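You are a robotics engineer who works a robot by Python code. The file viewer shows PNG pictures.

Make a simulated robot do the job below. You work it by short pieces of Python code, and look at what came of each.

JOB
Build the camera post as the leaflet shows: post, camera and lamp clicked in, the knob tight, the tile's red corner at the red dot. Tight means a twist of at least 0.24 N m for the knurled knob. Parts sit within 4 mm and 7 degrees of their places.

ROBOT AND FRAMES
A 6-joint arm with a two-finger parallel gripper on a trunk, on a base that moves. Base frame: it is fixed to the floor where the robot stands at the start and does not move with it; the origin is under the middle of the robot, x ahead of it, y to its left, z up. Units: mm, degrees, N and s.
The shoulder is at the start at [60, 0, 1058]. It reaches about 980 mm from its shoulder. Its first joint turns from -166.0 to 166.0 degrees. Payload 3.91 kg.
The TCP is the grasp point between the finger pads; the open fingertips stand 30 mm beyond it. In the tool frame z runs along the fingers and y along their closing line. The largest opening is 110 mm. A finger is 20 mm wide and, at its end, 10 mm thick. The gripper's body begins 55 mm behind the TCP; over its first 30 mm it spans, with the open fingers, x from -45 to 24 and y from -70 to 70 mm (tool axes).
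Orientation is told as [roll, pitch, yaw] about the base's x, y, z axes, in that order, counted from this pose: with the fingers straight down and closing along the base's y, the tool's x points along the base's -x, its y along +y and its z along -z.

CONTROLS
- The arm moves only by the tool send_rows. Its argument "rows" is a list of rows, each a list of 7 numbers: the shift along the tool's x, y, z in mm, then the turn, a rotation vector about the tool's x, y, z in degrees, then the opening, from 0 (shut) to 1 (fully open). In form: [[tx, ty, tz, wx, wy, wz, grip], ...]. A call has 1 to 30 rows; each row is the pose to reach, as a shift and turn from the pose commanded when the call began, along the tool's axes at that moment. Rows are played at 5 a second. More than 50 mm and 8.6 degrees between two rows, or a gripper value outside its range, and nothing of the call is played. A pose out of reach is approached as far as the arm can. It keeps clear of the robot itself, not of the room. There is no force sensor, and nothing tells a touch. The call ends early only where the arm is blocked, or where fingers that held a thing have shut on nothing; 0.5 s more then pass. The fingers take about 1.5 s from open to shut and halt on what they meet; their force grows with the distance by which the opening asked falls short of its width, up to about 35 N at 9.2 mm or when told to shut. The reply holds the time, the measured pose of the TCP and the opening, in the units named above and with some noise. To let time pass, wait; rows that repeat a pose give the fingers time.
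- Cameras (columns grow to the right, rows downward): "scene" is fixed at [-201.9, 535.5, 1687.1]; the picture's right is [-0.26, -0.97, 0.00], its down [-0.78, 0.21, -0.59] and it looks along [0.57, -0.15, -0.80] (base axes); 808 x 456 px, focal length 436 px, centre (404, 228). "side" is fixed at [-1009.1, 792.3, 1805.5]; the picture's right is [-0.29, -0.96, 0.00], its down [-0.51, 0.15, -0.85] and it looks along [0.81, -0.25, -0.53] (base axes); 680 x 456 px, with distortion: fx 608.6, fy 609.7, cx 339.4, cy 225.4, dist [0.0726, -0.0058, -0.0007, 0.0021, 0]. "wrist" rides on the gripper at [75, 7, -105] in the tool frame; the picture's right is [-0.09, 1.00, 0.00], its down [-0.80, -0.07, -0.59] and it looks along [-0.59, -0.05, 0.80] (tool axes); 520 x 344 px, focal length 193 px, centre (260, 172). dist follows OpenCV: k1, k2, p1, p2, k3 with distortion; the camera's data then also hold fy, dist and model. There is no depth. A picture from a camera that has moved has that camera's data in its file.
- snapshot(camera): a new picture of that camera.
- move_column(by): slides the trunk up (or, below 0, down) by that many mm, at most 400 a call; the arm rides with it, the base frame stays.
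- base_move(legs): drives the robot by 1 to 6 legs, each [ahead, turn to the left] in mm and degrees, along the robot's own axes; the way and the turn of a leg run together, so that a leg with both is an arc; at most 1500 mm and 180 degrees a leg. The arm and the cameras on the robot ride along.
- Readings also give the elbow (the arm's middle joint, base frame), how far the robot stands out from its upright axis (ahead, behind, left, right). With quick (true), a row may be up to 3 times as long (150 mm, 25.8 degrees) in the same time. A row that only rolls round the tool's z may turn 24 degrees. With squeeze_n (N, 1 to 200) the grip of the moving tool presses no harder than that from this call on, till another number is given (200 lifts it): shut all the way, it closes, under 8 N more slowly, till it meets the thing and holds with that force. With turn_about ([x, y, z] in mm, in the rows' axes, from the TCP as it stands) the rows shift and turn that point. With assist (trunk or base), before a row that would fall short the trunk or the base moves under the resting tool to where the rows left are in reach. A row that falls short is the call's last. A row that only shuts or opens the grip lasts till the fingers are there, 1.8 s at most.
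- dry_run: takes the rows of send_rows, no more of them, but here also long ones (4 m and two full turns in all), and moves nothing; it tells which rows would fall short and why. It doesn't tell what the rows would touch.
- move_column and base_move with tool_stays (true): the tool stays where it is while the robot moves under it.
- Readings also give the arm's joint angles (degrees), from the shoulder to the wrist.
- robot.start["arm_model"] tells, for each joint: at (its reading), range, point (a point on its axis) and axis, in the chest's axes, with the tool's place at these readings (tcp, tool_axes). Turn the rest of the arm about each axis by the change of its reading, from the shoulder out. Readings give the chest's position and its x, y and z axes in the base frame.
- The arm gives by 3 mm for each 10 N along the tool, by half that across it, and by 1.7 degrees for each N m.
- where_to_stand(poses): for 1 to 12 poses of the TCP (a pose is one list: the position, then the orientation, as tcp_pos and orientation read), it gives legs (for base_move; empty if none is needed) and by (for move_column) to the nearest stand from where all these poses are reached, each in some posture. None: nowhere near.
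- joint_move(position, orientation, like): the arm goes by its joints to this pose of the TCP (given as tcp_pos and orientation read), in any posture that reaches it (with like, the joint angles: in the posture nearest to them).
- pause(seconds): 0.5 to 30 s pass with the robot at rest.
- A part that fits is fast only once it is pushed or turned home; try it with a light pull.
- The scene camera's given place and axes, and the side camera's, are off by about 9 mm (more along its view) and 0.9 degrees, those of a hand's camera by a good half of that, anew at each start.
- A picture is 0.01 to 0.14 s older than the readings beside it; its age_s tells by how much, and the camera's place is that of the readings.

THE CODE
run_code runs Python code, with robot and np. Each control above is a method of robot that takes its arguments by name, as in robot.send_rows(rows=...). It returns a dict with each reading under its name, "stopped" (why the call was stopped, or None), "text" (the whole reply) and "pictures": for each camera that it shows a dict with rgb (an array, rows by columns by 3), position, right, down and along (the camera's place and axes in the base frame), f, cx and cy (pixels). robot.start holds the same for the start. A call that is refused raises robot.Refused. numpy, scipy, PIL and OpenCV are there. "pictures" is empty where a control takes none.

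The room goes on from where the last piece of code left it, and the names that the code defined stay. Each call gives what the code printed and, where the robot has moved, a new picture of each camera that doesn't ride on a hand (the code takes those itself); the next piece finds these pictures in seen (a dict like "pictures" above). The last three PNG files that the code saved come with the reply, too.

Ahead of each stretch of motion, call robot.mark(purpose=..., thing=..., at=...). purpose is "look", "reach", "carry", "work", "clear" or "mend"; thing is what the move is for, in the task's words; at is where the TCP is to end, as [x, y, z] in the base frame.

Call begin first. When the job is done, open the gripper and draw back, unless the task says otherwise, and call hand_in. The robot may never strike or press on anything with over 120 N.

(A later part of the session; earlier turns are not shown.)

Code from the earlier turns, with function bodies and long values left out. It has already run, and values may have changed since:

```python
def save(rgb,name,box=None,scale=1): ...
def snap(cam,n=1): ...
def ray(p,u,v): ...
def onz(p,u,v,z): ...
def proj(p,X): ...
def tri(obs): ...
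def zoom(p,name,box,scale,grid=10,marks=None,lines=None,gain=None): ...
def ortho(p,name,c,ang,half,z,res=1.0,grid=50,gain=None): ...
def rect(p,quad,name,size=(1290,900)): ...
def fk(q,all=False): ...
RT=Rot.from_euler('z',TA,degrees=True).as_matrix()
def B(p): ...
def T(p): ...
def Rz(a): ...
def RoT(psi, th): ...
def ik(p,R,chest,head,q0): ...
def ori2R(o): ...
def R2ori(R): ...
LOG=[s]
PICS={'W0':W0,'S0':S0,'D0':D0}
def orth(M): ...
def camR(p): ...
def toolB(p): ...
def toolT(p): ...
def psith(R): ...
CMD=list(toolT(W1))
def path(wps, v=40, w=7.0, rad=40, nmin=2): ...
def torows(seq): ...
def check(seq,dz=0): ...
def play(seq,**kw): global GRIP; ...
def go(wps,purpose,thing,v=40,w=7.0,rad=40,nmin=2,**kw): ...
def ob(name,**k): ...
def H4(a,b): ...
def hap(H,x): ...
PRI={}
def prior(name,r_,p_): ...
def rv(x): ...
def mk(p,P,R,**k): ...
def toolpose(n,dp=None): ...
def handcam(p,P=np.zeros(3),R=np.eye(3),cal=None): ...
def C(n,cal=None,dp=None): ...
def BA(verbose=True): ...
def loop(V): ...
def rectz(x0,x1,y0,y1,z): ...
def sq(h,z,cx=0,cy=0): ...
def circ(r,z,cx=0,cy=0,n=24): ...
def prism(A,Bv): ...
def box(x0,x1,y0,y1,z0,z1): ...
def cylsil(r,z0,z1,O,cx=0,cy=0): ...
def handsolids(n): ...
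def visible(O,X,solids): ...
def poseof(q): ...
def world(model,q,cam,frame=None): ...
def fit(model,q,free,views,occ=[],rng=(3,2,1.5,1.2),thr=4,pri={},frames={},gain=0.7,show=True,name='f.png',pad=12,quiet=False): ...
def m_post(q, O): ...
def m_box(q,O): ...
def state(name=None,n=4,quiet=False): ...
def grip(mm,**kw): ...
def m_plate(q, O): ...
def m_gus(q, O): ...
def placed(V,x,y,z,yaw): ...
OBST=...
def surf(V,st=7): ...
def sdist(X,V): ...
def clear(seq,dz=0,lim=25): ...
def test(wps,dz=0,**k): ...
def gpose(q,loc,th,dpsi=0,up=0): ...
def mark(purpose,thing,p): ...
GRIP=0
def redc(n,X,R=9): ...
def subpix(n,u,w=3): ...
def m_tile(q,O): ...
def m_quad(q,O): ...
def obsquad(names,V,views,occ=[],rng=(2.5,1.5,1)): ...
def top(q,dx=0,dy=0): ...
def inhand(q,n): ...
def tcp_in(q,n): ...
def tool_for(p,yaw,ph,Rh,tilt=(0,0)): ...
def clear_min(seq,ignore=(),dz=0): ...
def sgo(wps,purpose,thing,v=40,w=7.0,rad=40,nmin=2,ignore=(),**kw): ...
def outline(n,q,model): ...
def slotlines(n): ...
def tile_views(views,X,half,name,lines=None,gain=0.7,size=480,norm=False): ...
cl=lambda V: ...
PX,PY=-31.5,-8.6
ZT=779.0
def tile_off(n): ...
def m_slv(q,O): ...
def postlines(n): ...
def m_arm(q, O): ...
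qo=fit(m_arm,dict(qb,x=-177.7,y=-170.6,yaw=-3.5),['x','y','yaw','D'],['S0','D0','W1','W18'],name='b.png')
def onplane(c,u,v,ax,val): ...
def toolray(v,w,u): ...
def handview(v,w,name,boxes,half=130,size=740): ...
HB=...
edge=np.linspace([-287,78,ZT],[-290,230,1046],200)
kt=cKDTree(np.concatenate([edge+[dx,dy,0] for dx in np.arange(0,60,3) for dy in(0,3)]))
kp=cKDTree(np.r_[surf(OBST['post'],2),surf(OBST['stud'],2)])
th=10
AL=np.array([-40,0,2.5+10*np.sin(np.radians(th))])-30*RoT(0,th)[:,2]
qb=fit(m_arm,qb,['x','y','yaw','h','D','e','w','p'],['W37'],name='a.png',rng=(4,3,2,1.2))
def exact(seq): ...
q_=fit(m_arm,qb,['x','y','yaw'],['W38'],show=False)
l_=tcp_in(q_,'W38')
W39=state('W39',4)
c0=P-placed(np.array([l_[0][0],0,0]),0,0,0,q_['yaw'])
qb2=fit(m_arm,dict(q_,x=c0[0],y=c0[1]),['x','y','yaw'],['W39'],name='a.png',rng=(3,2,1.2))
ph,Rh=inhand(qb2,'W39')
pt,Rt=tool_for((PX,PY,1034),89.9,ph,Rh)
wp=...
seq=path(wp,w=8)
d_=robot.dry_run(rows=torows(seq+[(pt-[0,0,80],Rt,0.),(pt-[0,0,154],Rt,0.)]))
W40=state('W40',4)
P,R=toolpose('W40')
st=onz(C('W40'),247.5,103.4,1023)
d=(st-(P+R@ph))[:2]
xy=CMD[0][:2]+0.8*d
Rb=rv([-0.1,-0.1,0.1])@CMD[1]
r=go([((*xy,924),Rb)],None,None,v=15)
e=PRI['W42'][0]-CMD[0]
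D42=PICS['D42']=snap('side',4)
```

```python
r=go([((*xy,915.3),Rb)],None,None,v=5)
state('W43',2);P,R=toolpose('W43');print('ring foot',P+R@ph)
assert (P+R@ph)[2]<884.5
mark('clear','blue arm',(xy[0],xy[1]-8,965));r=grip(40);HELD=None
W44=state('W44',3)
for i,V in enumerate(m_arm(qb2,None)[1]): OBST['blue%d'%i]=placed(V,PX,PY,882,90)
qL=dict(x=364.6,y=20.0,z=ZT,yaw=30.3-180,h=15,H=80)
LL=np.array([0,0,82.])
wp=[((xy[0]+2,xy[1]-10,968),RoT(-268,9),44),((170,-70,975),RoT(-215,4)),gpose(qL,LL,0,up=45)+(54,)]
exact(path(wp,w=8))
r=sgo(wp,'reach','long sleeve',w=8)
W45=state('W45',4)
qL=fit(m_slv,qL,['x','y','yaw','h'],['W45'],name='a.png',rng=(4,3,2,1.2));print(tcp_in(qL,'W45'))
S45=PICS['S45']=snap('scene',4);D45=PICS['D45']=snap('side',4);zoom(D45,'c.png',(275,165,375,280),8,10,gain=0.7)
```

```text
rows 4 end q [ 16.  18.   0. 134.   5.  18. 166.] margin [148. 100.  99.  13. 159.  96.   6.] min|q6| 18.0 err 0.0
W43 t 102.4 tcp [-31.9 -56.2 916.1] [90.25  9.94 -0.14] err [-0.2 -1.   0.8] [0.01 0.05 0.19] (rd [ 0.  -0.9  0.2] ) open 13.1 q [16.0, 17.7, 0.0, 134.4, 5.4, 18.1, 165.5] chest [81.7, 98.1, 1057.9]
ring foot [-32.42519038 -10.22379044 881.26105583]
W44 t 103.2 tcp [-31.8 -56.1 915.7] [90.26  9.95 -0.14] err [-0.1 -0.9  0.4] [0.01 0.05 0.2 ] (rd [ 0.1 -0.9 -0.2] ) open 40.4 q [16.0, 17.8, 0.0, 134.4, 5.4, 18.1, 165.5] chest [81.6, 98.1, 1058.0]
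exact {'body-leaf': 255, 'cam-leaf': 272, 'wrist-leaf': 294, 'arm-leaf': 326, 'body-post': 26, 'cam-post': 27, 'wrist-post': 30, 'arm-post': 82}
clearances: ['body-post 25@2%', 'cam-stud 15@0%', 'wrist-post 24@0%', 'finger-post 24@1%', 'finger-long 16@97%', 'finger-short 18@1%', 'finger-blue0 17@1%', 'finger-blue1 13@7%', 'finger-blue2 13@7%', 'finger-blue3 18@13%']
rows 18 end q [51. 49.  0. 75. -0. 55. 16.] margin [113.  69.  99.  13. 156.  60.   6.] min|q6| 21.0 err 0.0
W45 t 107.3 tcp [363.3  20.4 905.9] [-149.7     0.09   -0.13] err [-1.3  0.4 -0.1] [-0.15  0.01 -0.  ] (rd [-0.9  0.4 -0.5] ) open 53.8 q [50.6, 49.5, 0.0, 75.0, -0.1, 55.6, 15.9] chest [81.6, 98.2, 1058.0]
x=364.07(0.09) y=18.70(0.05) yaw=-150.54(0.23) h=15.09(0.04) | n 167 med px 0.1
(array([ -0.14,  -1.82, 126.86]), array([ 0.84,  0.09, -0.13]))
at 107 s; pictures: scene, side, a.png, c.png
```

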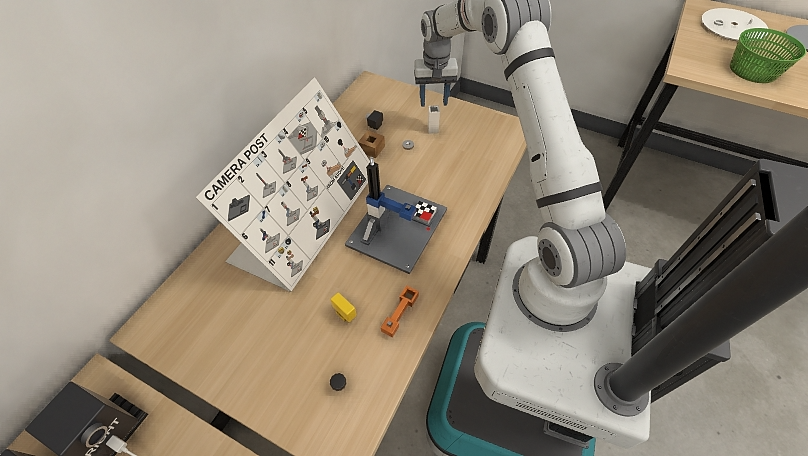

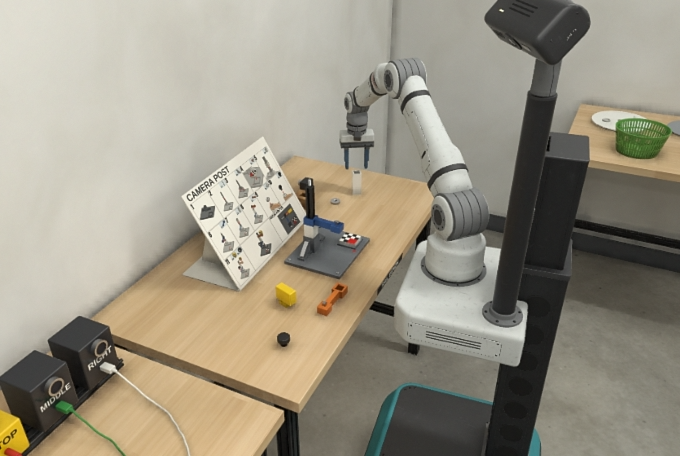

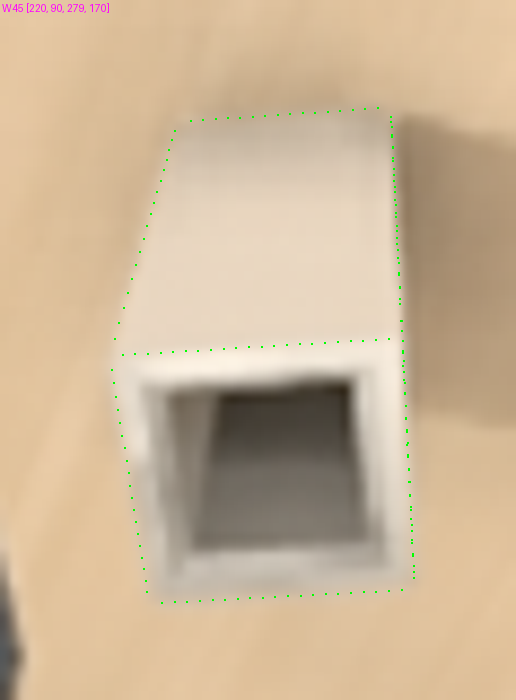

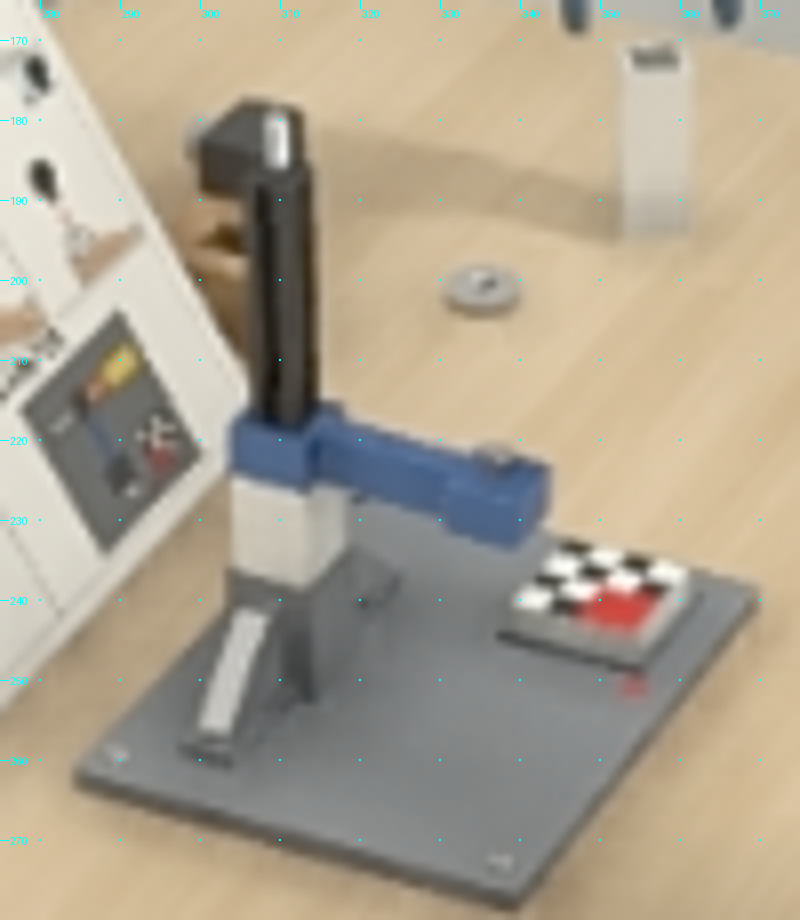

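```python
p_,R_=gpose(dict(qL,yaw=-150.1),LL,0)
r=sgo([(p_+[0.5,0.3,0],R_)],'reach','long sleeve',v=14)
W46=state('W46',3)
q_=fit(m_slv,qL,['x','y','yaw'],['W46'],show=False);l_=tcp_in(q_,'W46');print(l_)
assert np.abs(l_[0]-LL).max()<3
r=grip(0);W47=state('W47',4)
qL2=fit(m_slv,q_,['x','y','yaw'],['W47'],name='a.png',rng=(2,1.2));print(tcp_in(qL2,'W47'))
assert 26<r['opening']<32
del OBST['long'];ph,Rh=inhand(qL2,'W47');HELD=surf(box(-15,15,-15,15,0,80)[1])@Rh.T+ph
PX,PY=-31.7,-8.9
pt,Rt=tool_for((PX,PY,1032),179.9,ph,Rh);print(pt,psith(Rt));Rt=RoT(179.9,0)
wp=[(CMD[0]+[0,0,120],CMD[1]),((120,-10,1135),RoT(-172,0)),(pt+[0,0,24],Rt),(pt,Rt)]
r=sgo(wp,'carry','long sleeve',v=36)
W48=state('W48',4);P,R=toolpose('W48');print('foot',P+R@ph)
S48=PICS['S48']=snap('scene',4);D48=PICS['D48']=snap('side',4)
zoom(W48,'b.png',(200,70,310,215),7,10,gain=0.7,lines=postlines('W48'))
tile_views(['S48','D48'],(PX,PY,1030),70,'c.png',size=700)
```

```text
clearances: ['finger-long 11@90%']
rows 5 end q [51. 53.  0. 76. -0. 51. 16.] margin [113.  65.  99.  71. 164.  60. 156.] min|q6| 51.0 err 0.0
W46 t 108.7 tcp [364.9  18.3 861.7] [-150.27    0.08   -0.17] err [ 0.3 -0.7  0.7] [-0.19 -0.02 -0.17] (rd [ 0.7 -0.4  0.9] ) open 53.8 q [50.9, 52.9, 0.0, 75.9, -0.1, 51.2, 16.3] chest [81.7, 98.0, 1058.0]
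x=364.39(0.09) y=19.27(0.07) yaw=-149.81(0.30) | n 158 med px 0.15
(array([ 0.06,  1.09, 82.65]), array([-0.46,  0.08, -0.17]))
W47 t 109.6 tcp [365.   18.4 861.3] [-150.28    0.14   -0.18] err [ 0.4 -0.6  0.3] [-0.23  0.03 -0.18] (rd [ 0.7 -0.3  0.6] ) open 29.2 q [50.8, 52.9, 0.0, 75.9, -0.1, 51.3, 16.3] chest [81.6, 98.0, 1058.0]
x=364.85(0.08) y=18.27(0.07) yaw=-149.95(0.33) | n 129 med px 0.14
(array([-0.17, -0.06, 82.35]), array([-0.33,  0.14, -0.18]))
[ -31.52723257   -8.84298349 1114.34662061] [179.57   0.14  -0.18]
clearances: ['held-table 7@3%', 'held-stud 9@99%']
rows 18 end q [ 14.   9.   0. 107.  -0.  64.  83.] margin [113.  66.  99.  40. 164.  47.  89.] min|q6| 52.0 err 0.0
W48 t 113.6 tcp [ -29.3   -8.1 1113.5] [179.9   -0.03   0.2 ] err [ 2.2  0.8 -0.8] [ 0.2  -0.03 -0.  ] (rd [ 1.5  1.4 -0.5] ) open 29.1 q [14.4, 8.7, 0.0, 107.5, 0.0, 63.6, 82.5] chest [81.9, 98.2, 1058.0]
foot [ -29.24698845   -7.58214522 1031.18636856]
at 114 s; pictures: scene, side, a.png, b.png, c.png
```

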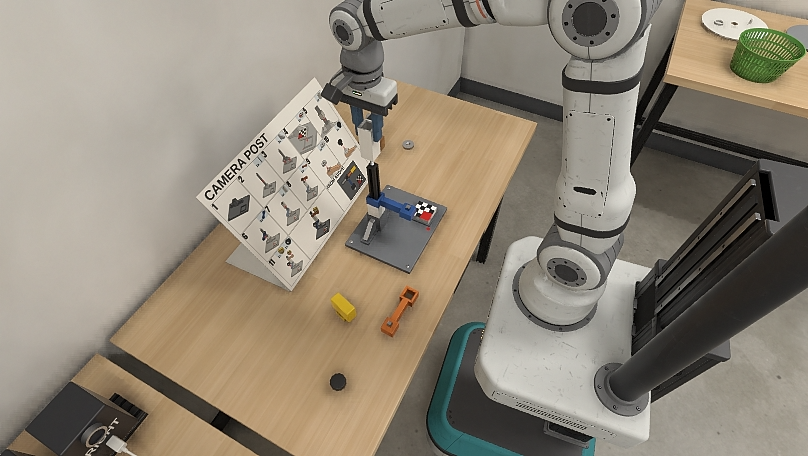

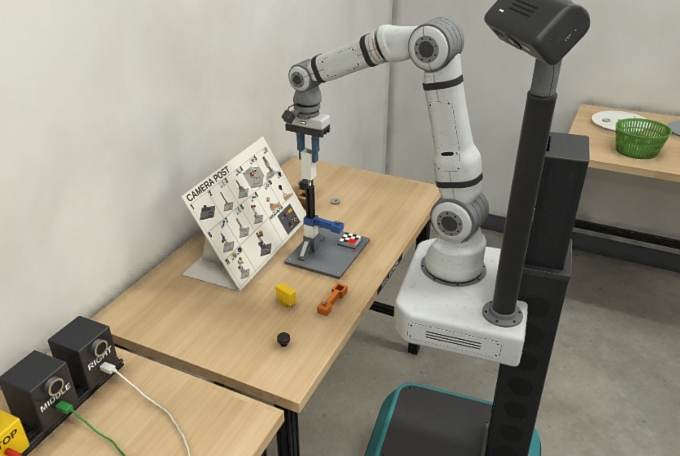

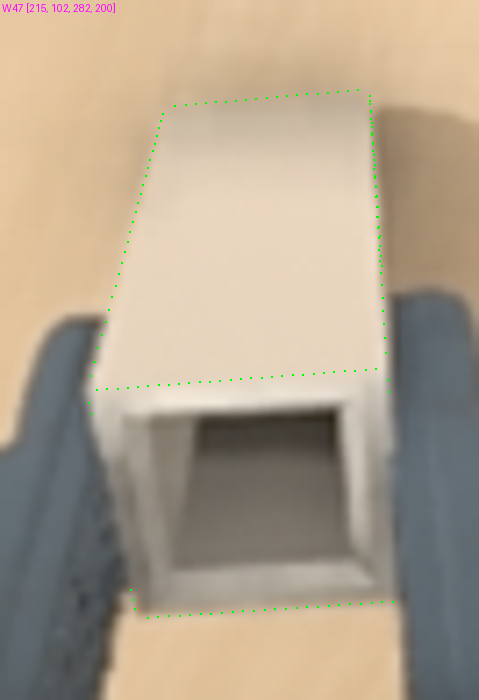

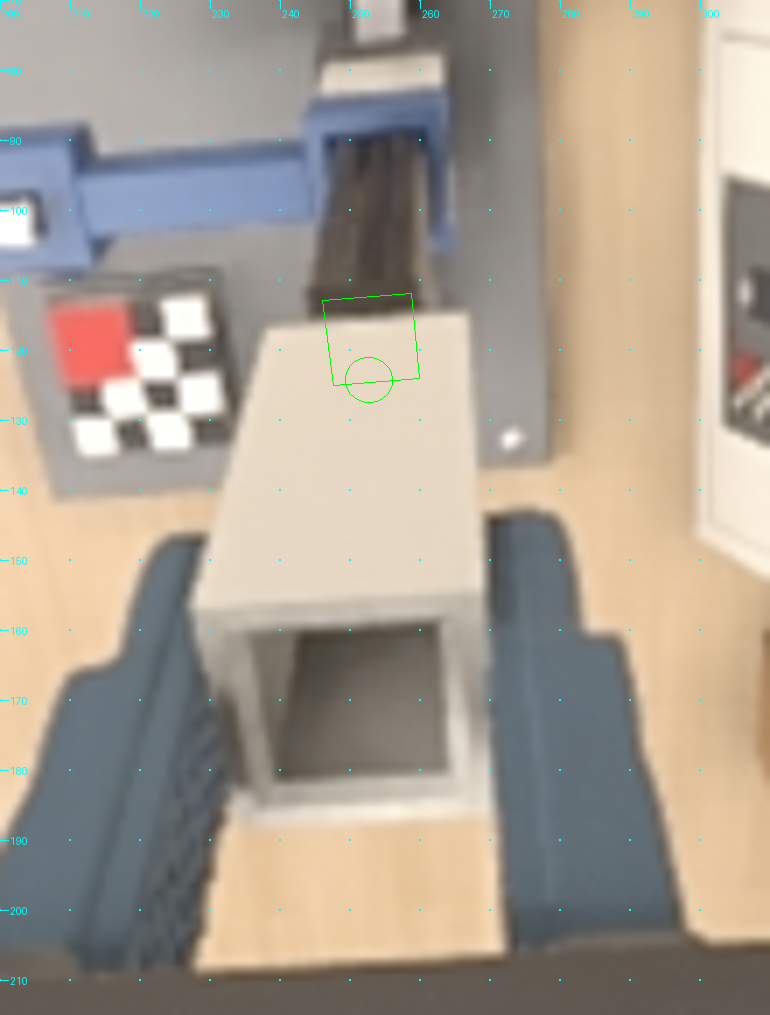

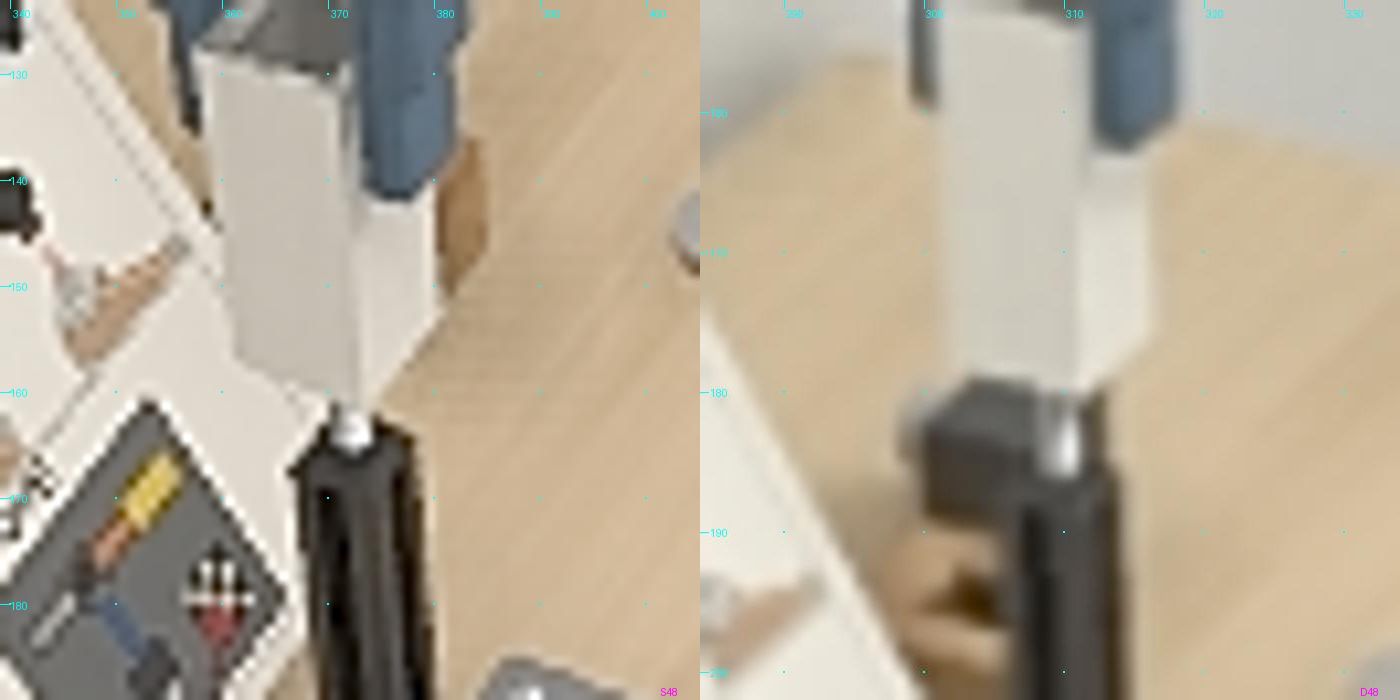

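```python
mark('carry','long sleeve',(PX,PY,985))
Rl=rv([-0.1,0,0])@Rt
r=go([((-31.4,-9.2,1091),Rl)],None,None,v=8)
state('W49',2);P,R=toolpose('W49');ft=P+R@ph;print('foot',ft);d=np.array([PX,PY])-ft[:2]
assert np.abs(d).max()<3
xy=CMD[0][:2]+0.7*d
r=go([((*xy,1087),Rl),((*xy,1062),Rl)],None,None,v=8,rad=2)
state('W50',2);e=PRI['W50'][0]-CMD[0]
assert e[2]<2.5
r=go([((*xy,990),Rl)],None,None,v=15)
state('W51',2);e=PRI['W51'][0]-CMD[0]
assert e[2]<2.5
r=go([((*xy,982.5),Rl)],None,None,v=5)
W52=state('W52',3);P,R=toolpose('W52');print('foot',P+R@ph)
zoom(W52,'w.png',(0,0,520,230),2.8,20)
D52=PICS['D52']=snap('side',4);zoom(D52,'c.png',(275,165,375,280),8,10,gain=0.7)
```

```text
rows 5 end q [ 14.  10.   0. 110.  -0.  61.  83.] margin [150.  93.  99.  37. 164.  51.  89.] min|q6| 61.0 err 0.0
W49 t 115.0 tcp [ -29.6  -10.5 1091.9] [179.99  -0.06   0.2 ] err [ 1.8 -1.3  0.9] [ 0.3  -0.06  0.09] (rd [ 2.2 -0.7  1.2] ) open 29.1 q [14.5, 9.5, 0.0, 110.1, 0.0, 60.1, 82.3] chest [81.5, 98.0, 1058.0]
foot [ -29.51003252   -9.98795704 1009.50901867]
rows 6 end q [ 14.  12.   0. 112.  -0.  56.  83.] margin [150.  94.  99.  35. 164.  55.  89.] min|q6| 56.0 err 0.0
W50 t 116.6 tcp [ -32.2  -10.2 1061.6] [179.97  -0.1    0.13] err [ 0.7 -1.8 -0.4] [ 0.23 -0.1   0.07] (rd [ 0.5 -2.2 -1.2] ) open 29.1 q [14.2, 11.4, 0.0, 112.6, -0.2, 55.8, 82.7] chest [81.9, 98.0, 1057.9]
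rows 7 end q [ 14.  18.   0. 117.  -0.  45.  83.] margin [150.  96.  99.  30. 164.  60.  89.] min|q6| 45.0 err 0.0
W51 t 118.3 tcp [-31.9  -9.4 989.8] [-179.96    0.03    0.  ] err [ 1.  -0.9 -0.2] [0.1  0.03 0.14] (rd [ 1.5 -1.3 -0.7] ) open 29.1 q [14.3, 17.4, 0.0, 117.3, 0.0, 45.3, 82.5] chest [81.9, 98.0, 1057.9]
rows 3 end q [ 14.  18.   0. 117.  -0.  44.  83.] margin [150. 100.  99.  30. 164.  70.  89.] min|q6| 44.0 err 0.0
W52 t 119.0 tcp [-31.4  -9.  985.7] [-179.97   -0.05    0.05] err [ 1.6 -0.6  3.2] [ 0.15 -0.05  0.13] (rd [ 2.1 -0.8  3.3] ) open 29.1 q [14.2, 17.9, 0.0, 117.5, -0.1, 44.4, 82.6] chest [82.1, 97.1, 1058.7]
foot [-31.27168626  -8.7220432  903.39864454]
at 119 s; pictures: scene, side, w.png, c.png
```

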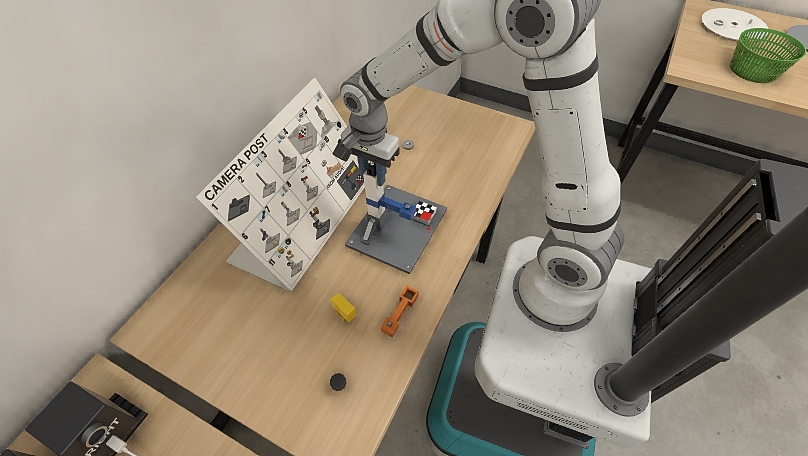

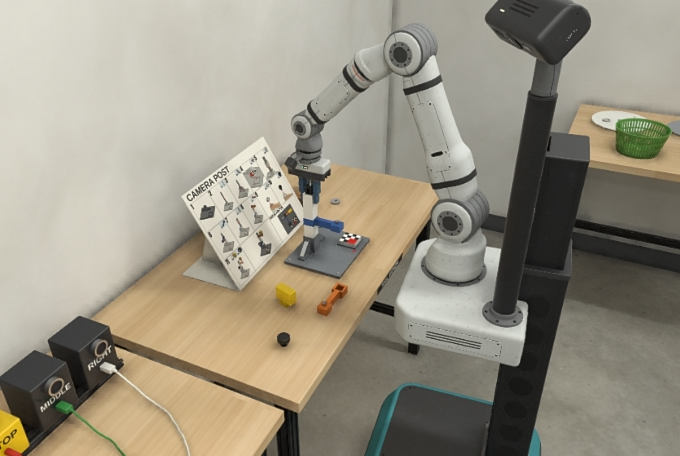

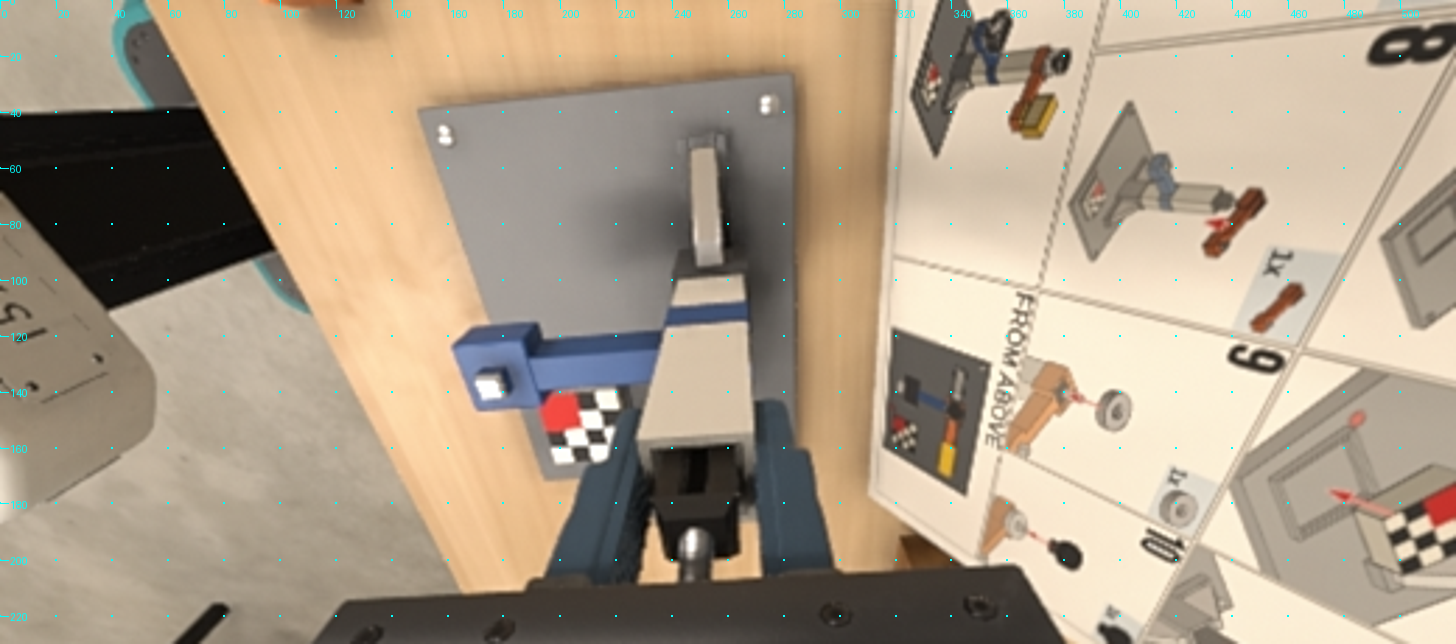

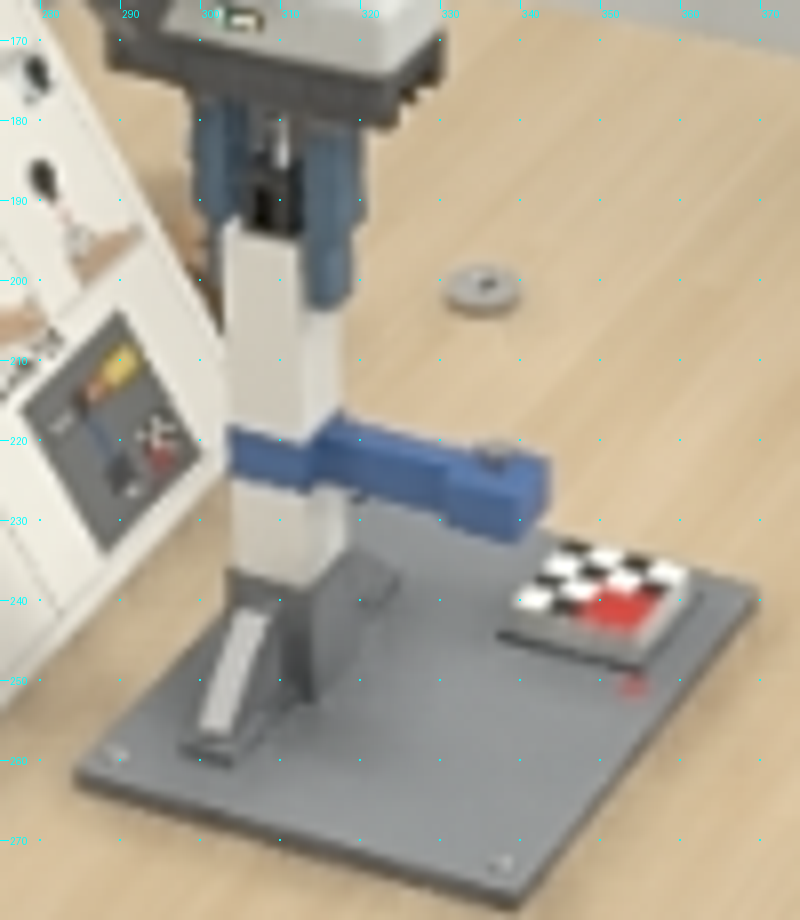

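```python
OBST['long']=placed(box(-15,15,-15,15,0,80)[1],PX,PY,903.4,0)
HELD=None;G_=GRIP;GRIP=50/110
def oplan(d,th,dpsi):
    R=RoT(dpsi,th);lo=np.array([-d,0,3+10*abs(np.sin(np.radians(th)))])-30*R[:,2]
    p1,R1=gpose(qo,lo,th,dpsi);p2,R2=gpose(dict(x=PX,y=PY,z=1032,yaw=180),lo,th,dpsi);return lo,p1,R1,p2,R2
for d,th,dpsi in [(32,-12,-180),(40,-20,-180),(32,0,-180),(36,20,0)]:
    lo,p1,R1,p2,R2=oplan(d,th,dpsi);print('---',d,th,dpsi)
    w1=[((PX-65,PY-4,1000),RoT(-180,0),50),((-200,-120,930),RoT(-180 if dpsi else -70,th*.8)),(p1+[0,0,42],R1),(p1,R1)]
    test(w1,w=8)
    test(w1+[(p1+[0,0,100],R1),((-130,-110,1060),RoT(-90,th)),(p2+[0,0,22],R2),(p2,R2)],w=8)
GRIP=G_
```

```text
--- 32 -12 -180
rows 11 end q [-24.  32.   0. 140. -36.  17. 159.] margin [140.  86.  99.   7. 128.  70.  13.] min|q6| 17.0 err 0.0
clearances: ['body-stud 17@2%', 'finger-table 4@96%', 'finger-post 11@9%', 'finger-stud 18@9%', 'finger-orange0 9@86%', 'finger-orange1 16@84%', 'finger-orange2 21@96%', 'finger-long 8@9%']
rows 37 end q [  24.   14.    0.  109.   13.   61. -114.] margin [140.  78.  99.   6. 132.  52.  17.] min|q6| 19.0 err 0.0
clearances: ['body-stud 17@1%', 'finger-table 17@26%', 'finger-post 11@3%', 'finger-stud 17@3%', 'finger-orange0 9@26%', 'finger-orange1 17@24%', 'finger-orange2 23@26%', 'finger-long 8@3%']
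--- 40 -20 -180
rows 11 end q [-29.  35.   0. 136. -36.  27. 164.] margin [135.  83.  99.  11. 128.  70.   8.] min|q6| 27.0 err 0.0
clearances: ['body-stud 17@2%', 'body-lamp 22@99%', 'finger-table 4@96%', 'finger-post 11@9%', 'finger-stud 17@9%', 'finger-orange0 15@87%', 'finger-orange1 16@84%', 'finger-orange2 12@97%', 'finger-orange3 20@96%', 'finger-long 8@9%']
rows 37 end q [  29.   16.    0.  107.   20.   66. -122.] margin [135.  75.  99.   4. 129.  48.  10.] min|q6| 28.0 err 0.0
clearances: ['body-stud 17@1%', 'finger-table 17@26%', 'finger-post 11@3%', 'finger-stud 17@3%', 'finger-orange0 14@24%', 'finger-orange1 17@25%', 'finger-orange2 15@26%', 'finger-orange3 20@26%', 'finger-long 8@3%']
--- 32 0 -180
rows 11 end q [-16.  31.   0. 144.   0.   5. 116.] margin [148.  87.  99.   3. 164.  70.  56.] min|q6| 5.0 err 0.0
clearances: ['body-stud 17@2%', 'finger-table 4@96%', 'finger-post 11@9%', 'finger-stud 18@9%', 'finger-orange0 9@86%', 'finger-orange1 16@84%', 'finger-long 8@9%']
rows 37 end q [  18.   12.    0.  111.   -0.   57. -101.] margin [146.  83.  99.   2. 164.  56.  56.] min|q6| 7.0 err 0.0
clearances: ['body-stud 17@1%', 'finger-table 17@26%', 'finger-post 11@3%', 'finger-stud 17@3%', 'finger-orange0 8@25%', 'finger-orange1 17@24%', 'finger-long 8@3%']
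--- 36 20 0
rows 27 end q [-29.  35.   0. 136. -37.  26. -16.] margin [135.  83.  99.  10. 127.  66.  84.] min|q6| 26.0 err 0.0
clearances: ['body-stud 17@1%', 'body-lamp 22@98%', 'finger-table 4@98%', 'finger-post 12@4%', 'finger-stud 18@4%', 'finger-orange0 11@96%', 'finger-orange1 16@89%', 'finger-orange2 14@98%', 'finger-orange3 20@98%', 'finger-long 9@4%']
rows 52 end q [ 28.  16.   0. 108.  20.  65.  58.] margin [135.  86.  99.  10. 129.  42.  84.] min|q6| 28.0 err 0.0
clearances: ['body-stud 17@0%', 'finger-table 18@49%', 'finger-post 12@2%', 'finger-stud 18@2%', 'finger-orange0 11@49%', 'finger-orange1 17@46%', 'finger-orange2 18@49%', 'finger-orange3 23@49%', 'finger-long 8@2%']
at 119 s; pictures: none, as the robot has not moved
```

```python
OL,p1,R1,p2,R2=oplan(33,-14,-180)
mark('clear','long sleeve',(PX-65,PY-4,1000));r=grip(52)
wp=[((PX-65,PY-2,1000),RoT(-180,0),52),((-205,-120,930),RoT(-180,-12)),(p1+[0,0,42],R1,44)]
d_=robot.dry_run(rows=torows(path(wp+[(p1,R1)],w=8)));print(d_['text']);assert 'every row is in reach' in d_['text']
r=sgo(wp,'reach','orange arm',v=36,w=8)
W53=state('W53',4)
qo=fit(m_arm,dict(qb2,x=qo['x'],y=qo['y'],yaw=qo['yaw'],H=21.5,Hb=21.5,He=21.5),['x','y','yaw','h','e'],['W53'],name='a.png',rng=(4,3,2,1.2));print(tcp_in(qo,'W53'),OL)
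zoom(W53,'w.png',(0,0,520,230),2.8,20)
```

```text
every row is in reach
clearances: ['body-stud 16@2%', 'finger-post 14@9%', 'finger-stud 20@10%', 'finger-orange1 25@96%', 'finger-long 10@9%']
rows 11 end q [-25.  26.   0. 140. -28.  25. 151.] margin [139.  92.  99.   7. 136.  70.  21.] min|q6| 25.0 err 0.0
W53 t 122.5 tcp [-220.6 -167.9  854.8] [176.81 -13.77   0.07] err [-2.4  0.  -0.7] [ 0.08  0.22 -0.26] (rd [-2.9 -0.4 -0.8] ) open 45.1 q [-25.3, 25.7, 0.0, 139.8, -27.7, 24.9, 151.5] chest [82.3, 98.5, 1058.9]
x=-176.67(0.05) y=-171.19(0.05) yaw=-2.81(0.05) h=16.01(0.06) e=14.83(0.04) | n 466 med px 0.26
(array([-44.03,   1.09,  75.8 ]), array([179.61, -13.77,   0.07])) [-40.25765687  -0.          34.52809074]
at 123 s; pictures: scene, side, a.png, w.png
```

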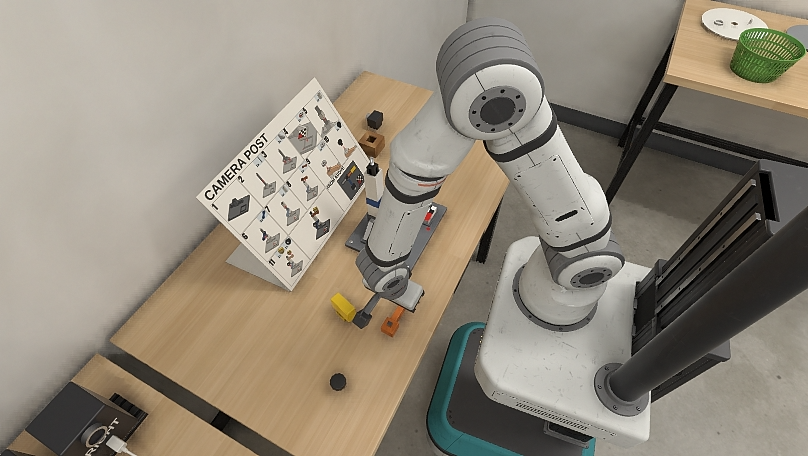

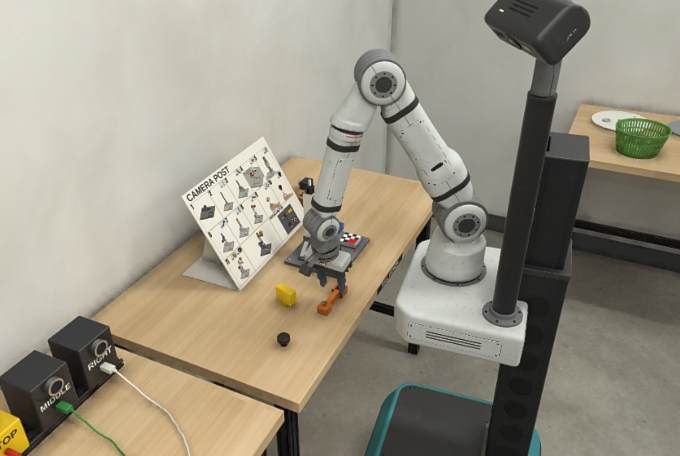

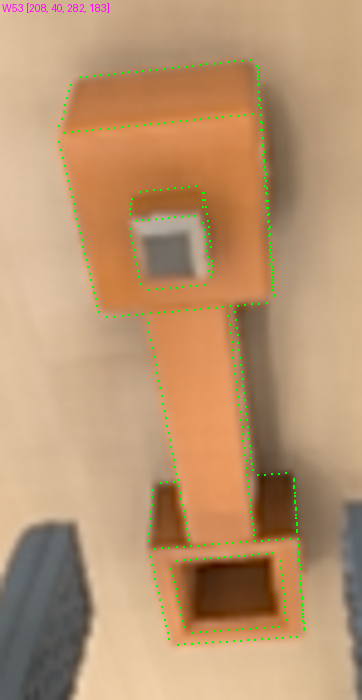

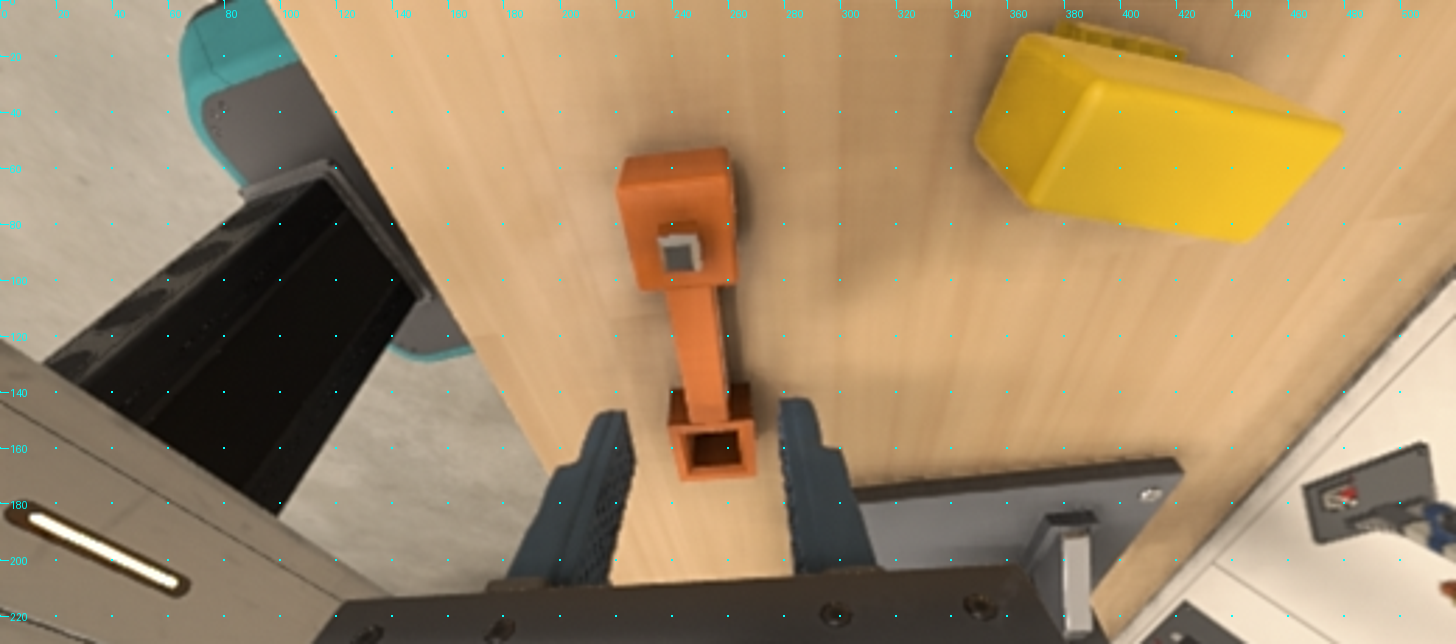

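```python
p1,R1=gpose(qo,OL,-14,-180)
r=sgo([(p1+[0,0,0.4],R1)],'reach','orange arm',v=14)
W54=state('W54',3)
q_=fit(m_arm,qo,['x','y','yaw'],['W54'],show=False);l_=tcp_in(q_,'W54');print(l_)
assert np.abs(l_[0]-OL).max()<3.5
r=grip(0);W55=state('W55',4)
qo2=fit(m_arm,q_,['x','y','z','yaw'],['W55'],name='a.png',rng=(2,1.2),pri=dict(z=0.3));print(tcp_in(qo2,'W55'))
assert 11<r['opening']<15
for i in range(4): OBST.pop('orange%d'%i)
ph,Rh=inhand(qo2,'W55');HELD=np.concatenate([surf(V) for V in m_arm(qo2,None)[1]])@Rh.T+ph
PX,PY=-31.5,-8.8
pt,Rt=tool_for((PX,PY,1032),179.9,ph,Rh);print(pt,psith(Rt))
wp=[(CMD[0]+[-5,5,100],CMD[1]),((-130,-100,1060),RoT(-90,-14)),(pt+[-6,-8,24],RoT(-6,-14)),(pt,Rt)]
r=sgo(wp,'carry','orange arm',v=36,w=8.3)
W56=state('W56',4);P,R=toolpose('W56');print('foot',P+R@ph)
S56=PICS['S56']=snap('scene',4);D56=PICS['D56']=snap('side',4)
zoom(W56,'b.png',(200,70,310,215),7,10,gain=0.7,lines=postlines('W56'))
tile_views(['S56','D56'],(PX,PY,1030),70,'c.png',size=700)
```

```text
clearances: ['finger-table 4@91%', 'finger-orange0 6@90%', 'finger-orange1 14@93%', 'finger-orange2 21@84%']
rows 5 end q [-25.  33.   0. 140. -37.  19. 161.] margin [139.  85.  99.   7. 127.  91.  11.] min|q6| 19.0 err 0.0
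W54 t 123.8 tcp [-217.1 -168.7  813.8] [176.89 -13.78   0.04] err [-0.2  0.5 -0.2] [ 0.05  0.22 -0.31] (rd [ 0.2  0.2 -0.6] ) open 45.1 q [-24.9, 32.6, 0.0, 139.6, -36.4, 19.3, 160.4] chest [82.4, 98.8, 1058.9]
x=-176.90(0.05) y=-172.02(0.05) yaw=-2.98(0.04) | n 454 med px 0.29
(array([-40.3 ,   1.23,  34.75]), array([179.87, -13.78,   0.04]))
W55 t 124.8 tcp [-216.8 -167.8  815. ] [177.33 -13.71  -0.  ] err [0.1 1.4 1.1] [0.01 0.29 0.14] (rd [0.3 1.4 0.8] ) open 13.5 q [-24.9, 32.4, 0.0, 139.7, -36.4, 19.3, 160.1] chest [82.3, 98.6, 1058.9]
x=-174.44(0.10) y=-171.15(0.12) z=774.87(0.20) yaw=-2.91(0.08) | n 327 med px 0.28
(array([-42.49,   1.16,  40.16]), array([-179.76,  -13.71,   -0.  ]))
[  10.98752317  -10.03589649 1072.16234816] [  0.14 -13.71  -0.  ]
clearances: ['finger-table 11@0%', 'finger-stud 22@98%', 'held-table 2@1%', 'held-stud 9@98%']
rows 27 end q [  26.   14.    0.  109.   15.   63. -116.] margin [138.  78.  99.   7. 131.  51.  15.] min|q6| 21.0 err 0.0
W56 t 130.7 tcp [  12.   -11.3 1072.3] [  0.05 -13.61  -0.09] err [ 1.  -1.3  0.2] [ 0.08 -0.11 -0.09] (rd [ 0.8 -0.5  0.8] ) open 13.4 q [25.7, 13.9, 0.0, 108.5, 14.6, 62.8, -116.2] chest [82.2, 98.5, 1058.9]
foot [ -30.45533225   -9.95300876 1032.10269454]
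at 131 s; pictures: scene, side, a.png, b.png, c.png
```

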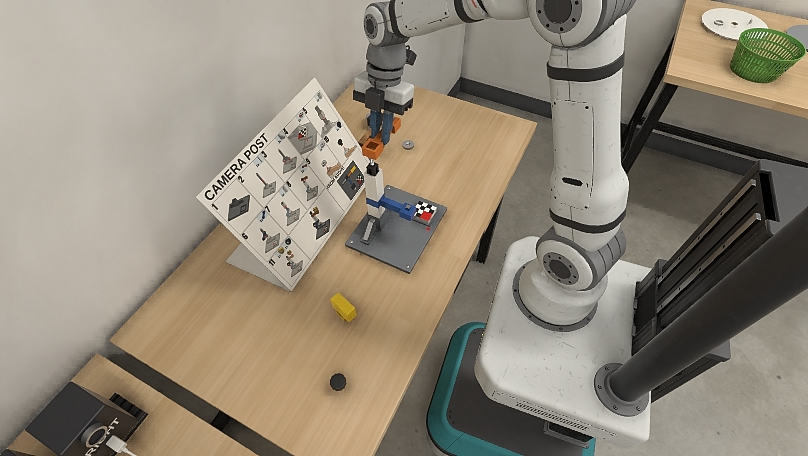

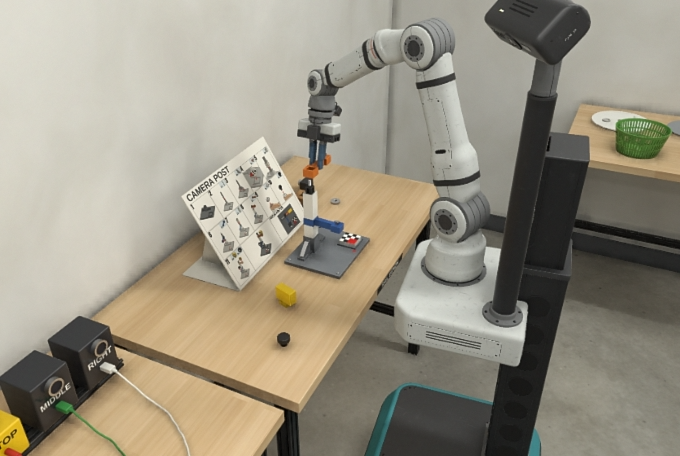

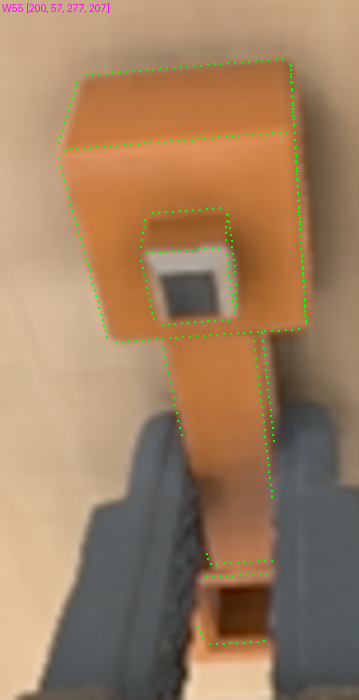

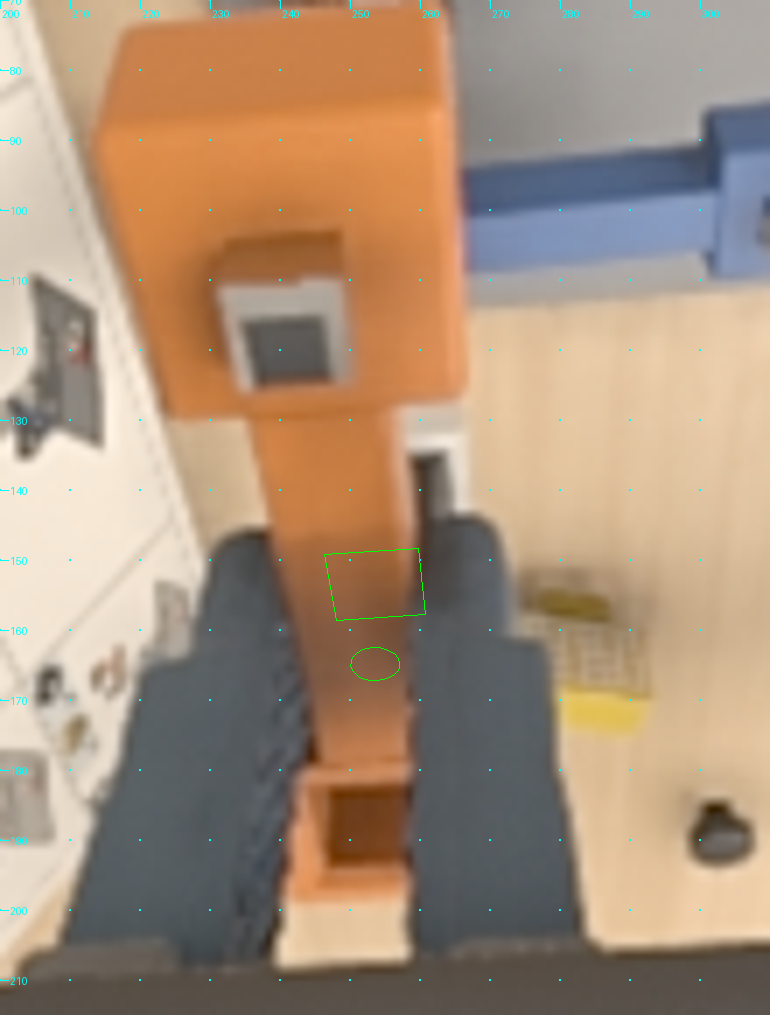

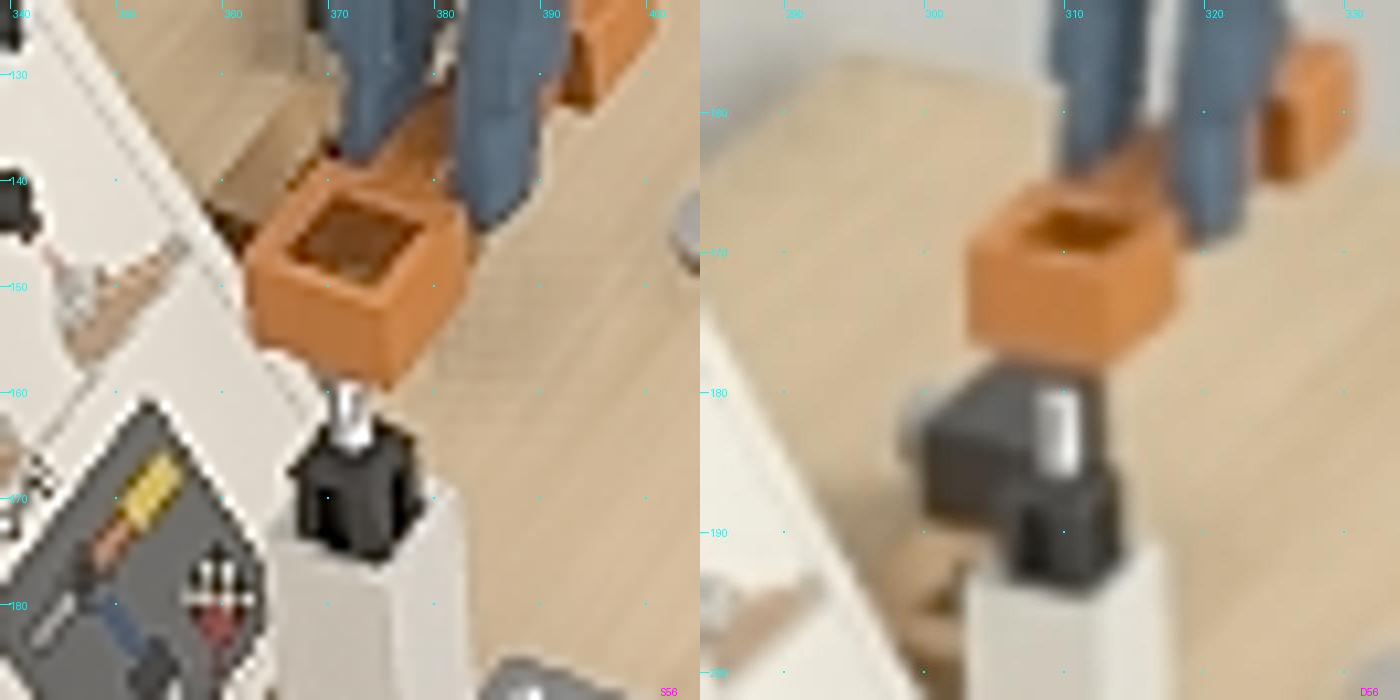

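```python
Rrel=RoT(180,-13.75);ph=Rrel.T@np.array([40.3,-0.3,-35.5]);Rh=Rrel.T
HELD=np.concatenate([surf(V) for V in m_arm(qo2,None)[1]])@Rh.T+ph
def ringcheck(w,s_,d_):
    P,R=toolpose(w);ft=P+R@ph
    a=fit(m_slv,dict(x=ft[0],y=ft[1],z=ft[2],yaw=0,h=16,H=22),['x','y','z'],[s_,d_],occ=handsolids(w),rng=(1.5,1),name='a.png',quiet=True,pri=dict(z=1))
    b=fit(m_slv,dict(x=PX,y=PY,z=903.4,yaw=0,h=15,H=80),['x','y'],[s_,d_],occ=handsolids(w)+[placed(box(-17,17,-17,17,0,22)[1],*ft,0),OBST['post']],rng=(1.5,1),name='b.png',quiet=True)
    print('foot by hand',ft.round(1),'ring seen',[round(a[k],1) for k in 'xyz'],'sleeve seen',[round(b[k],1) for k in 'xy']);return ft
ringcheck('W56','S56','D56')
mark('carry','orange arm',(8.8,PY,1019))
Ro=RoT(-0.05,-13.8)
r=go([((8.6,-8.6,1064),Ro),((8.6,-8.6,1045),Ro)],None,None,v=7,rad=3)
state('W57',3);PICS['S57']=snap('scene',4);PICS['D57']=snap('side',4);ft=ringcheck('W57','S57','D57')
```

```text
foot by hand [ -28.3  -11.  1036.7] ring seen [-24.7, -7.7, 1034.8] sleeve seen [-30.9, -8.2]
rows 6 end q [  25.   16.    0.  111.   15.   59. -117.] margin [139.  98.  99.  36. 149.  53.  55.] min|q6| 59.0 err 0.0
W57 t 132.2 tcp [   9.1  -10.5 1045.3] [  0.06 -13.66  -0.01] err [ 0.5 -1.9  0.3] [ 0.01 -0.14  0.11] (rd [ 0.4 -1.4  0.2] ) open 13.4 q [25.3, 15.5, 0.0, 110.9, 15.3, 58.9, -117.0] chest [82.4, 98.7, 1058.8]
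foot by hand [ -31.2  -10.2 1009.7] ring seen [-27.7, -6.9, 1008.2] sleeve seen [-31.0, -8.2]
at 132 s; pictures: scene, side, a.png, b.png
```

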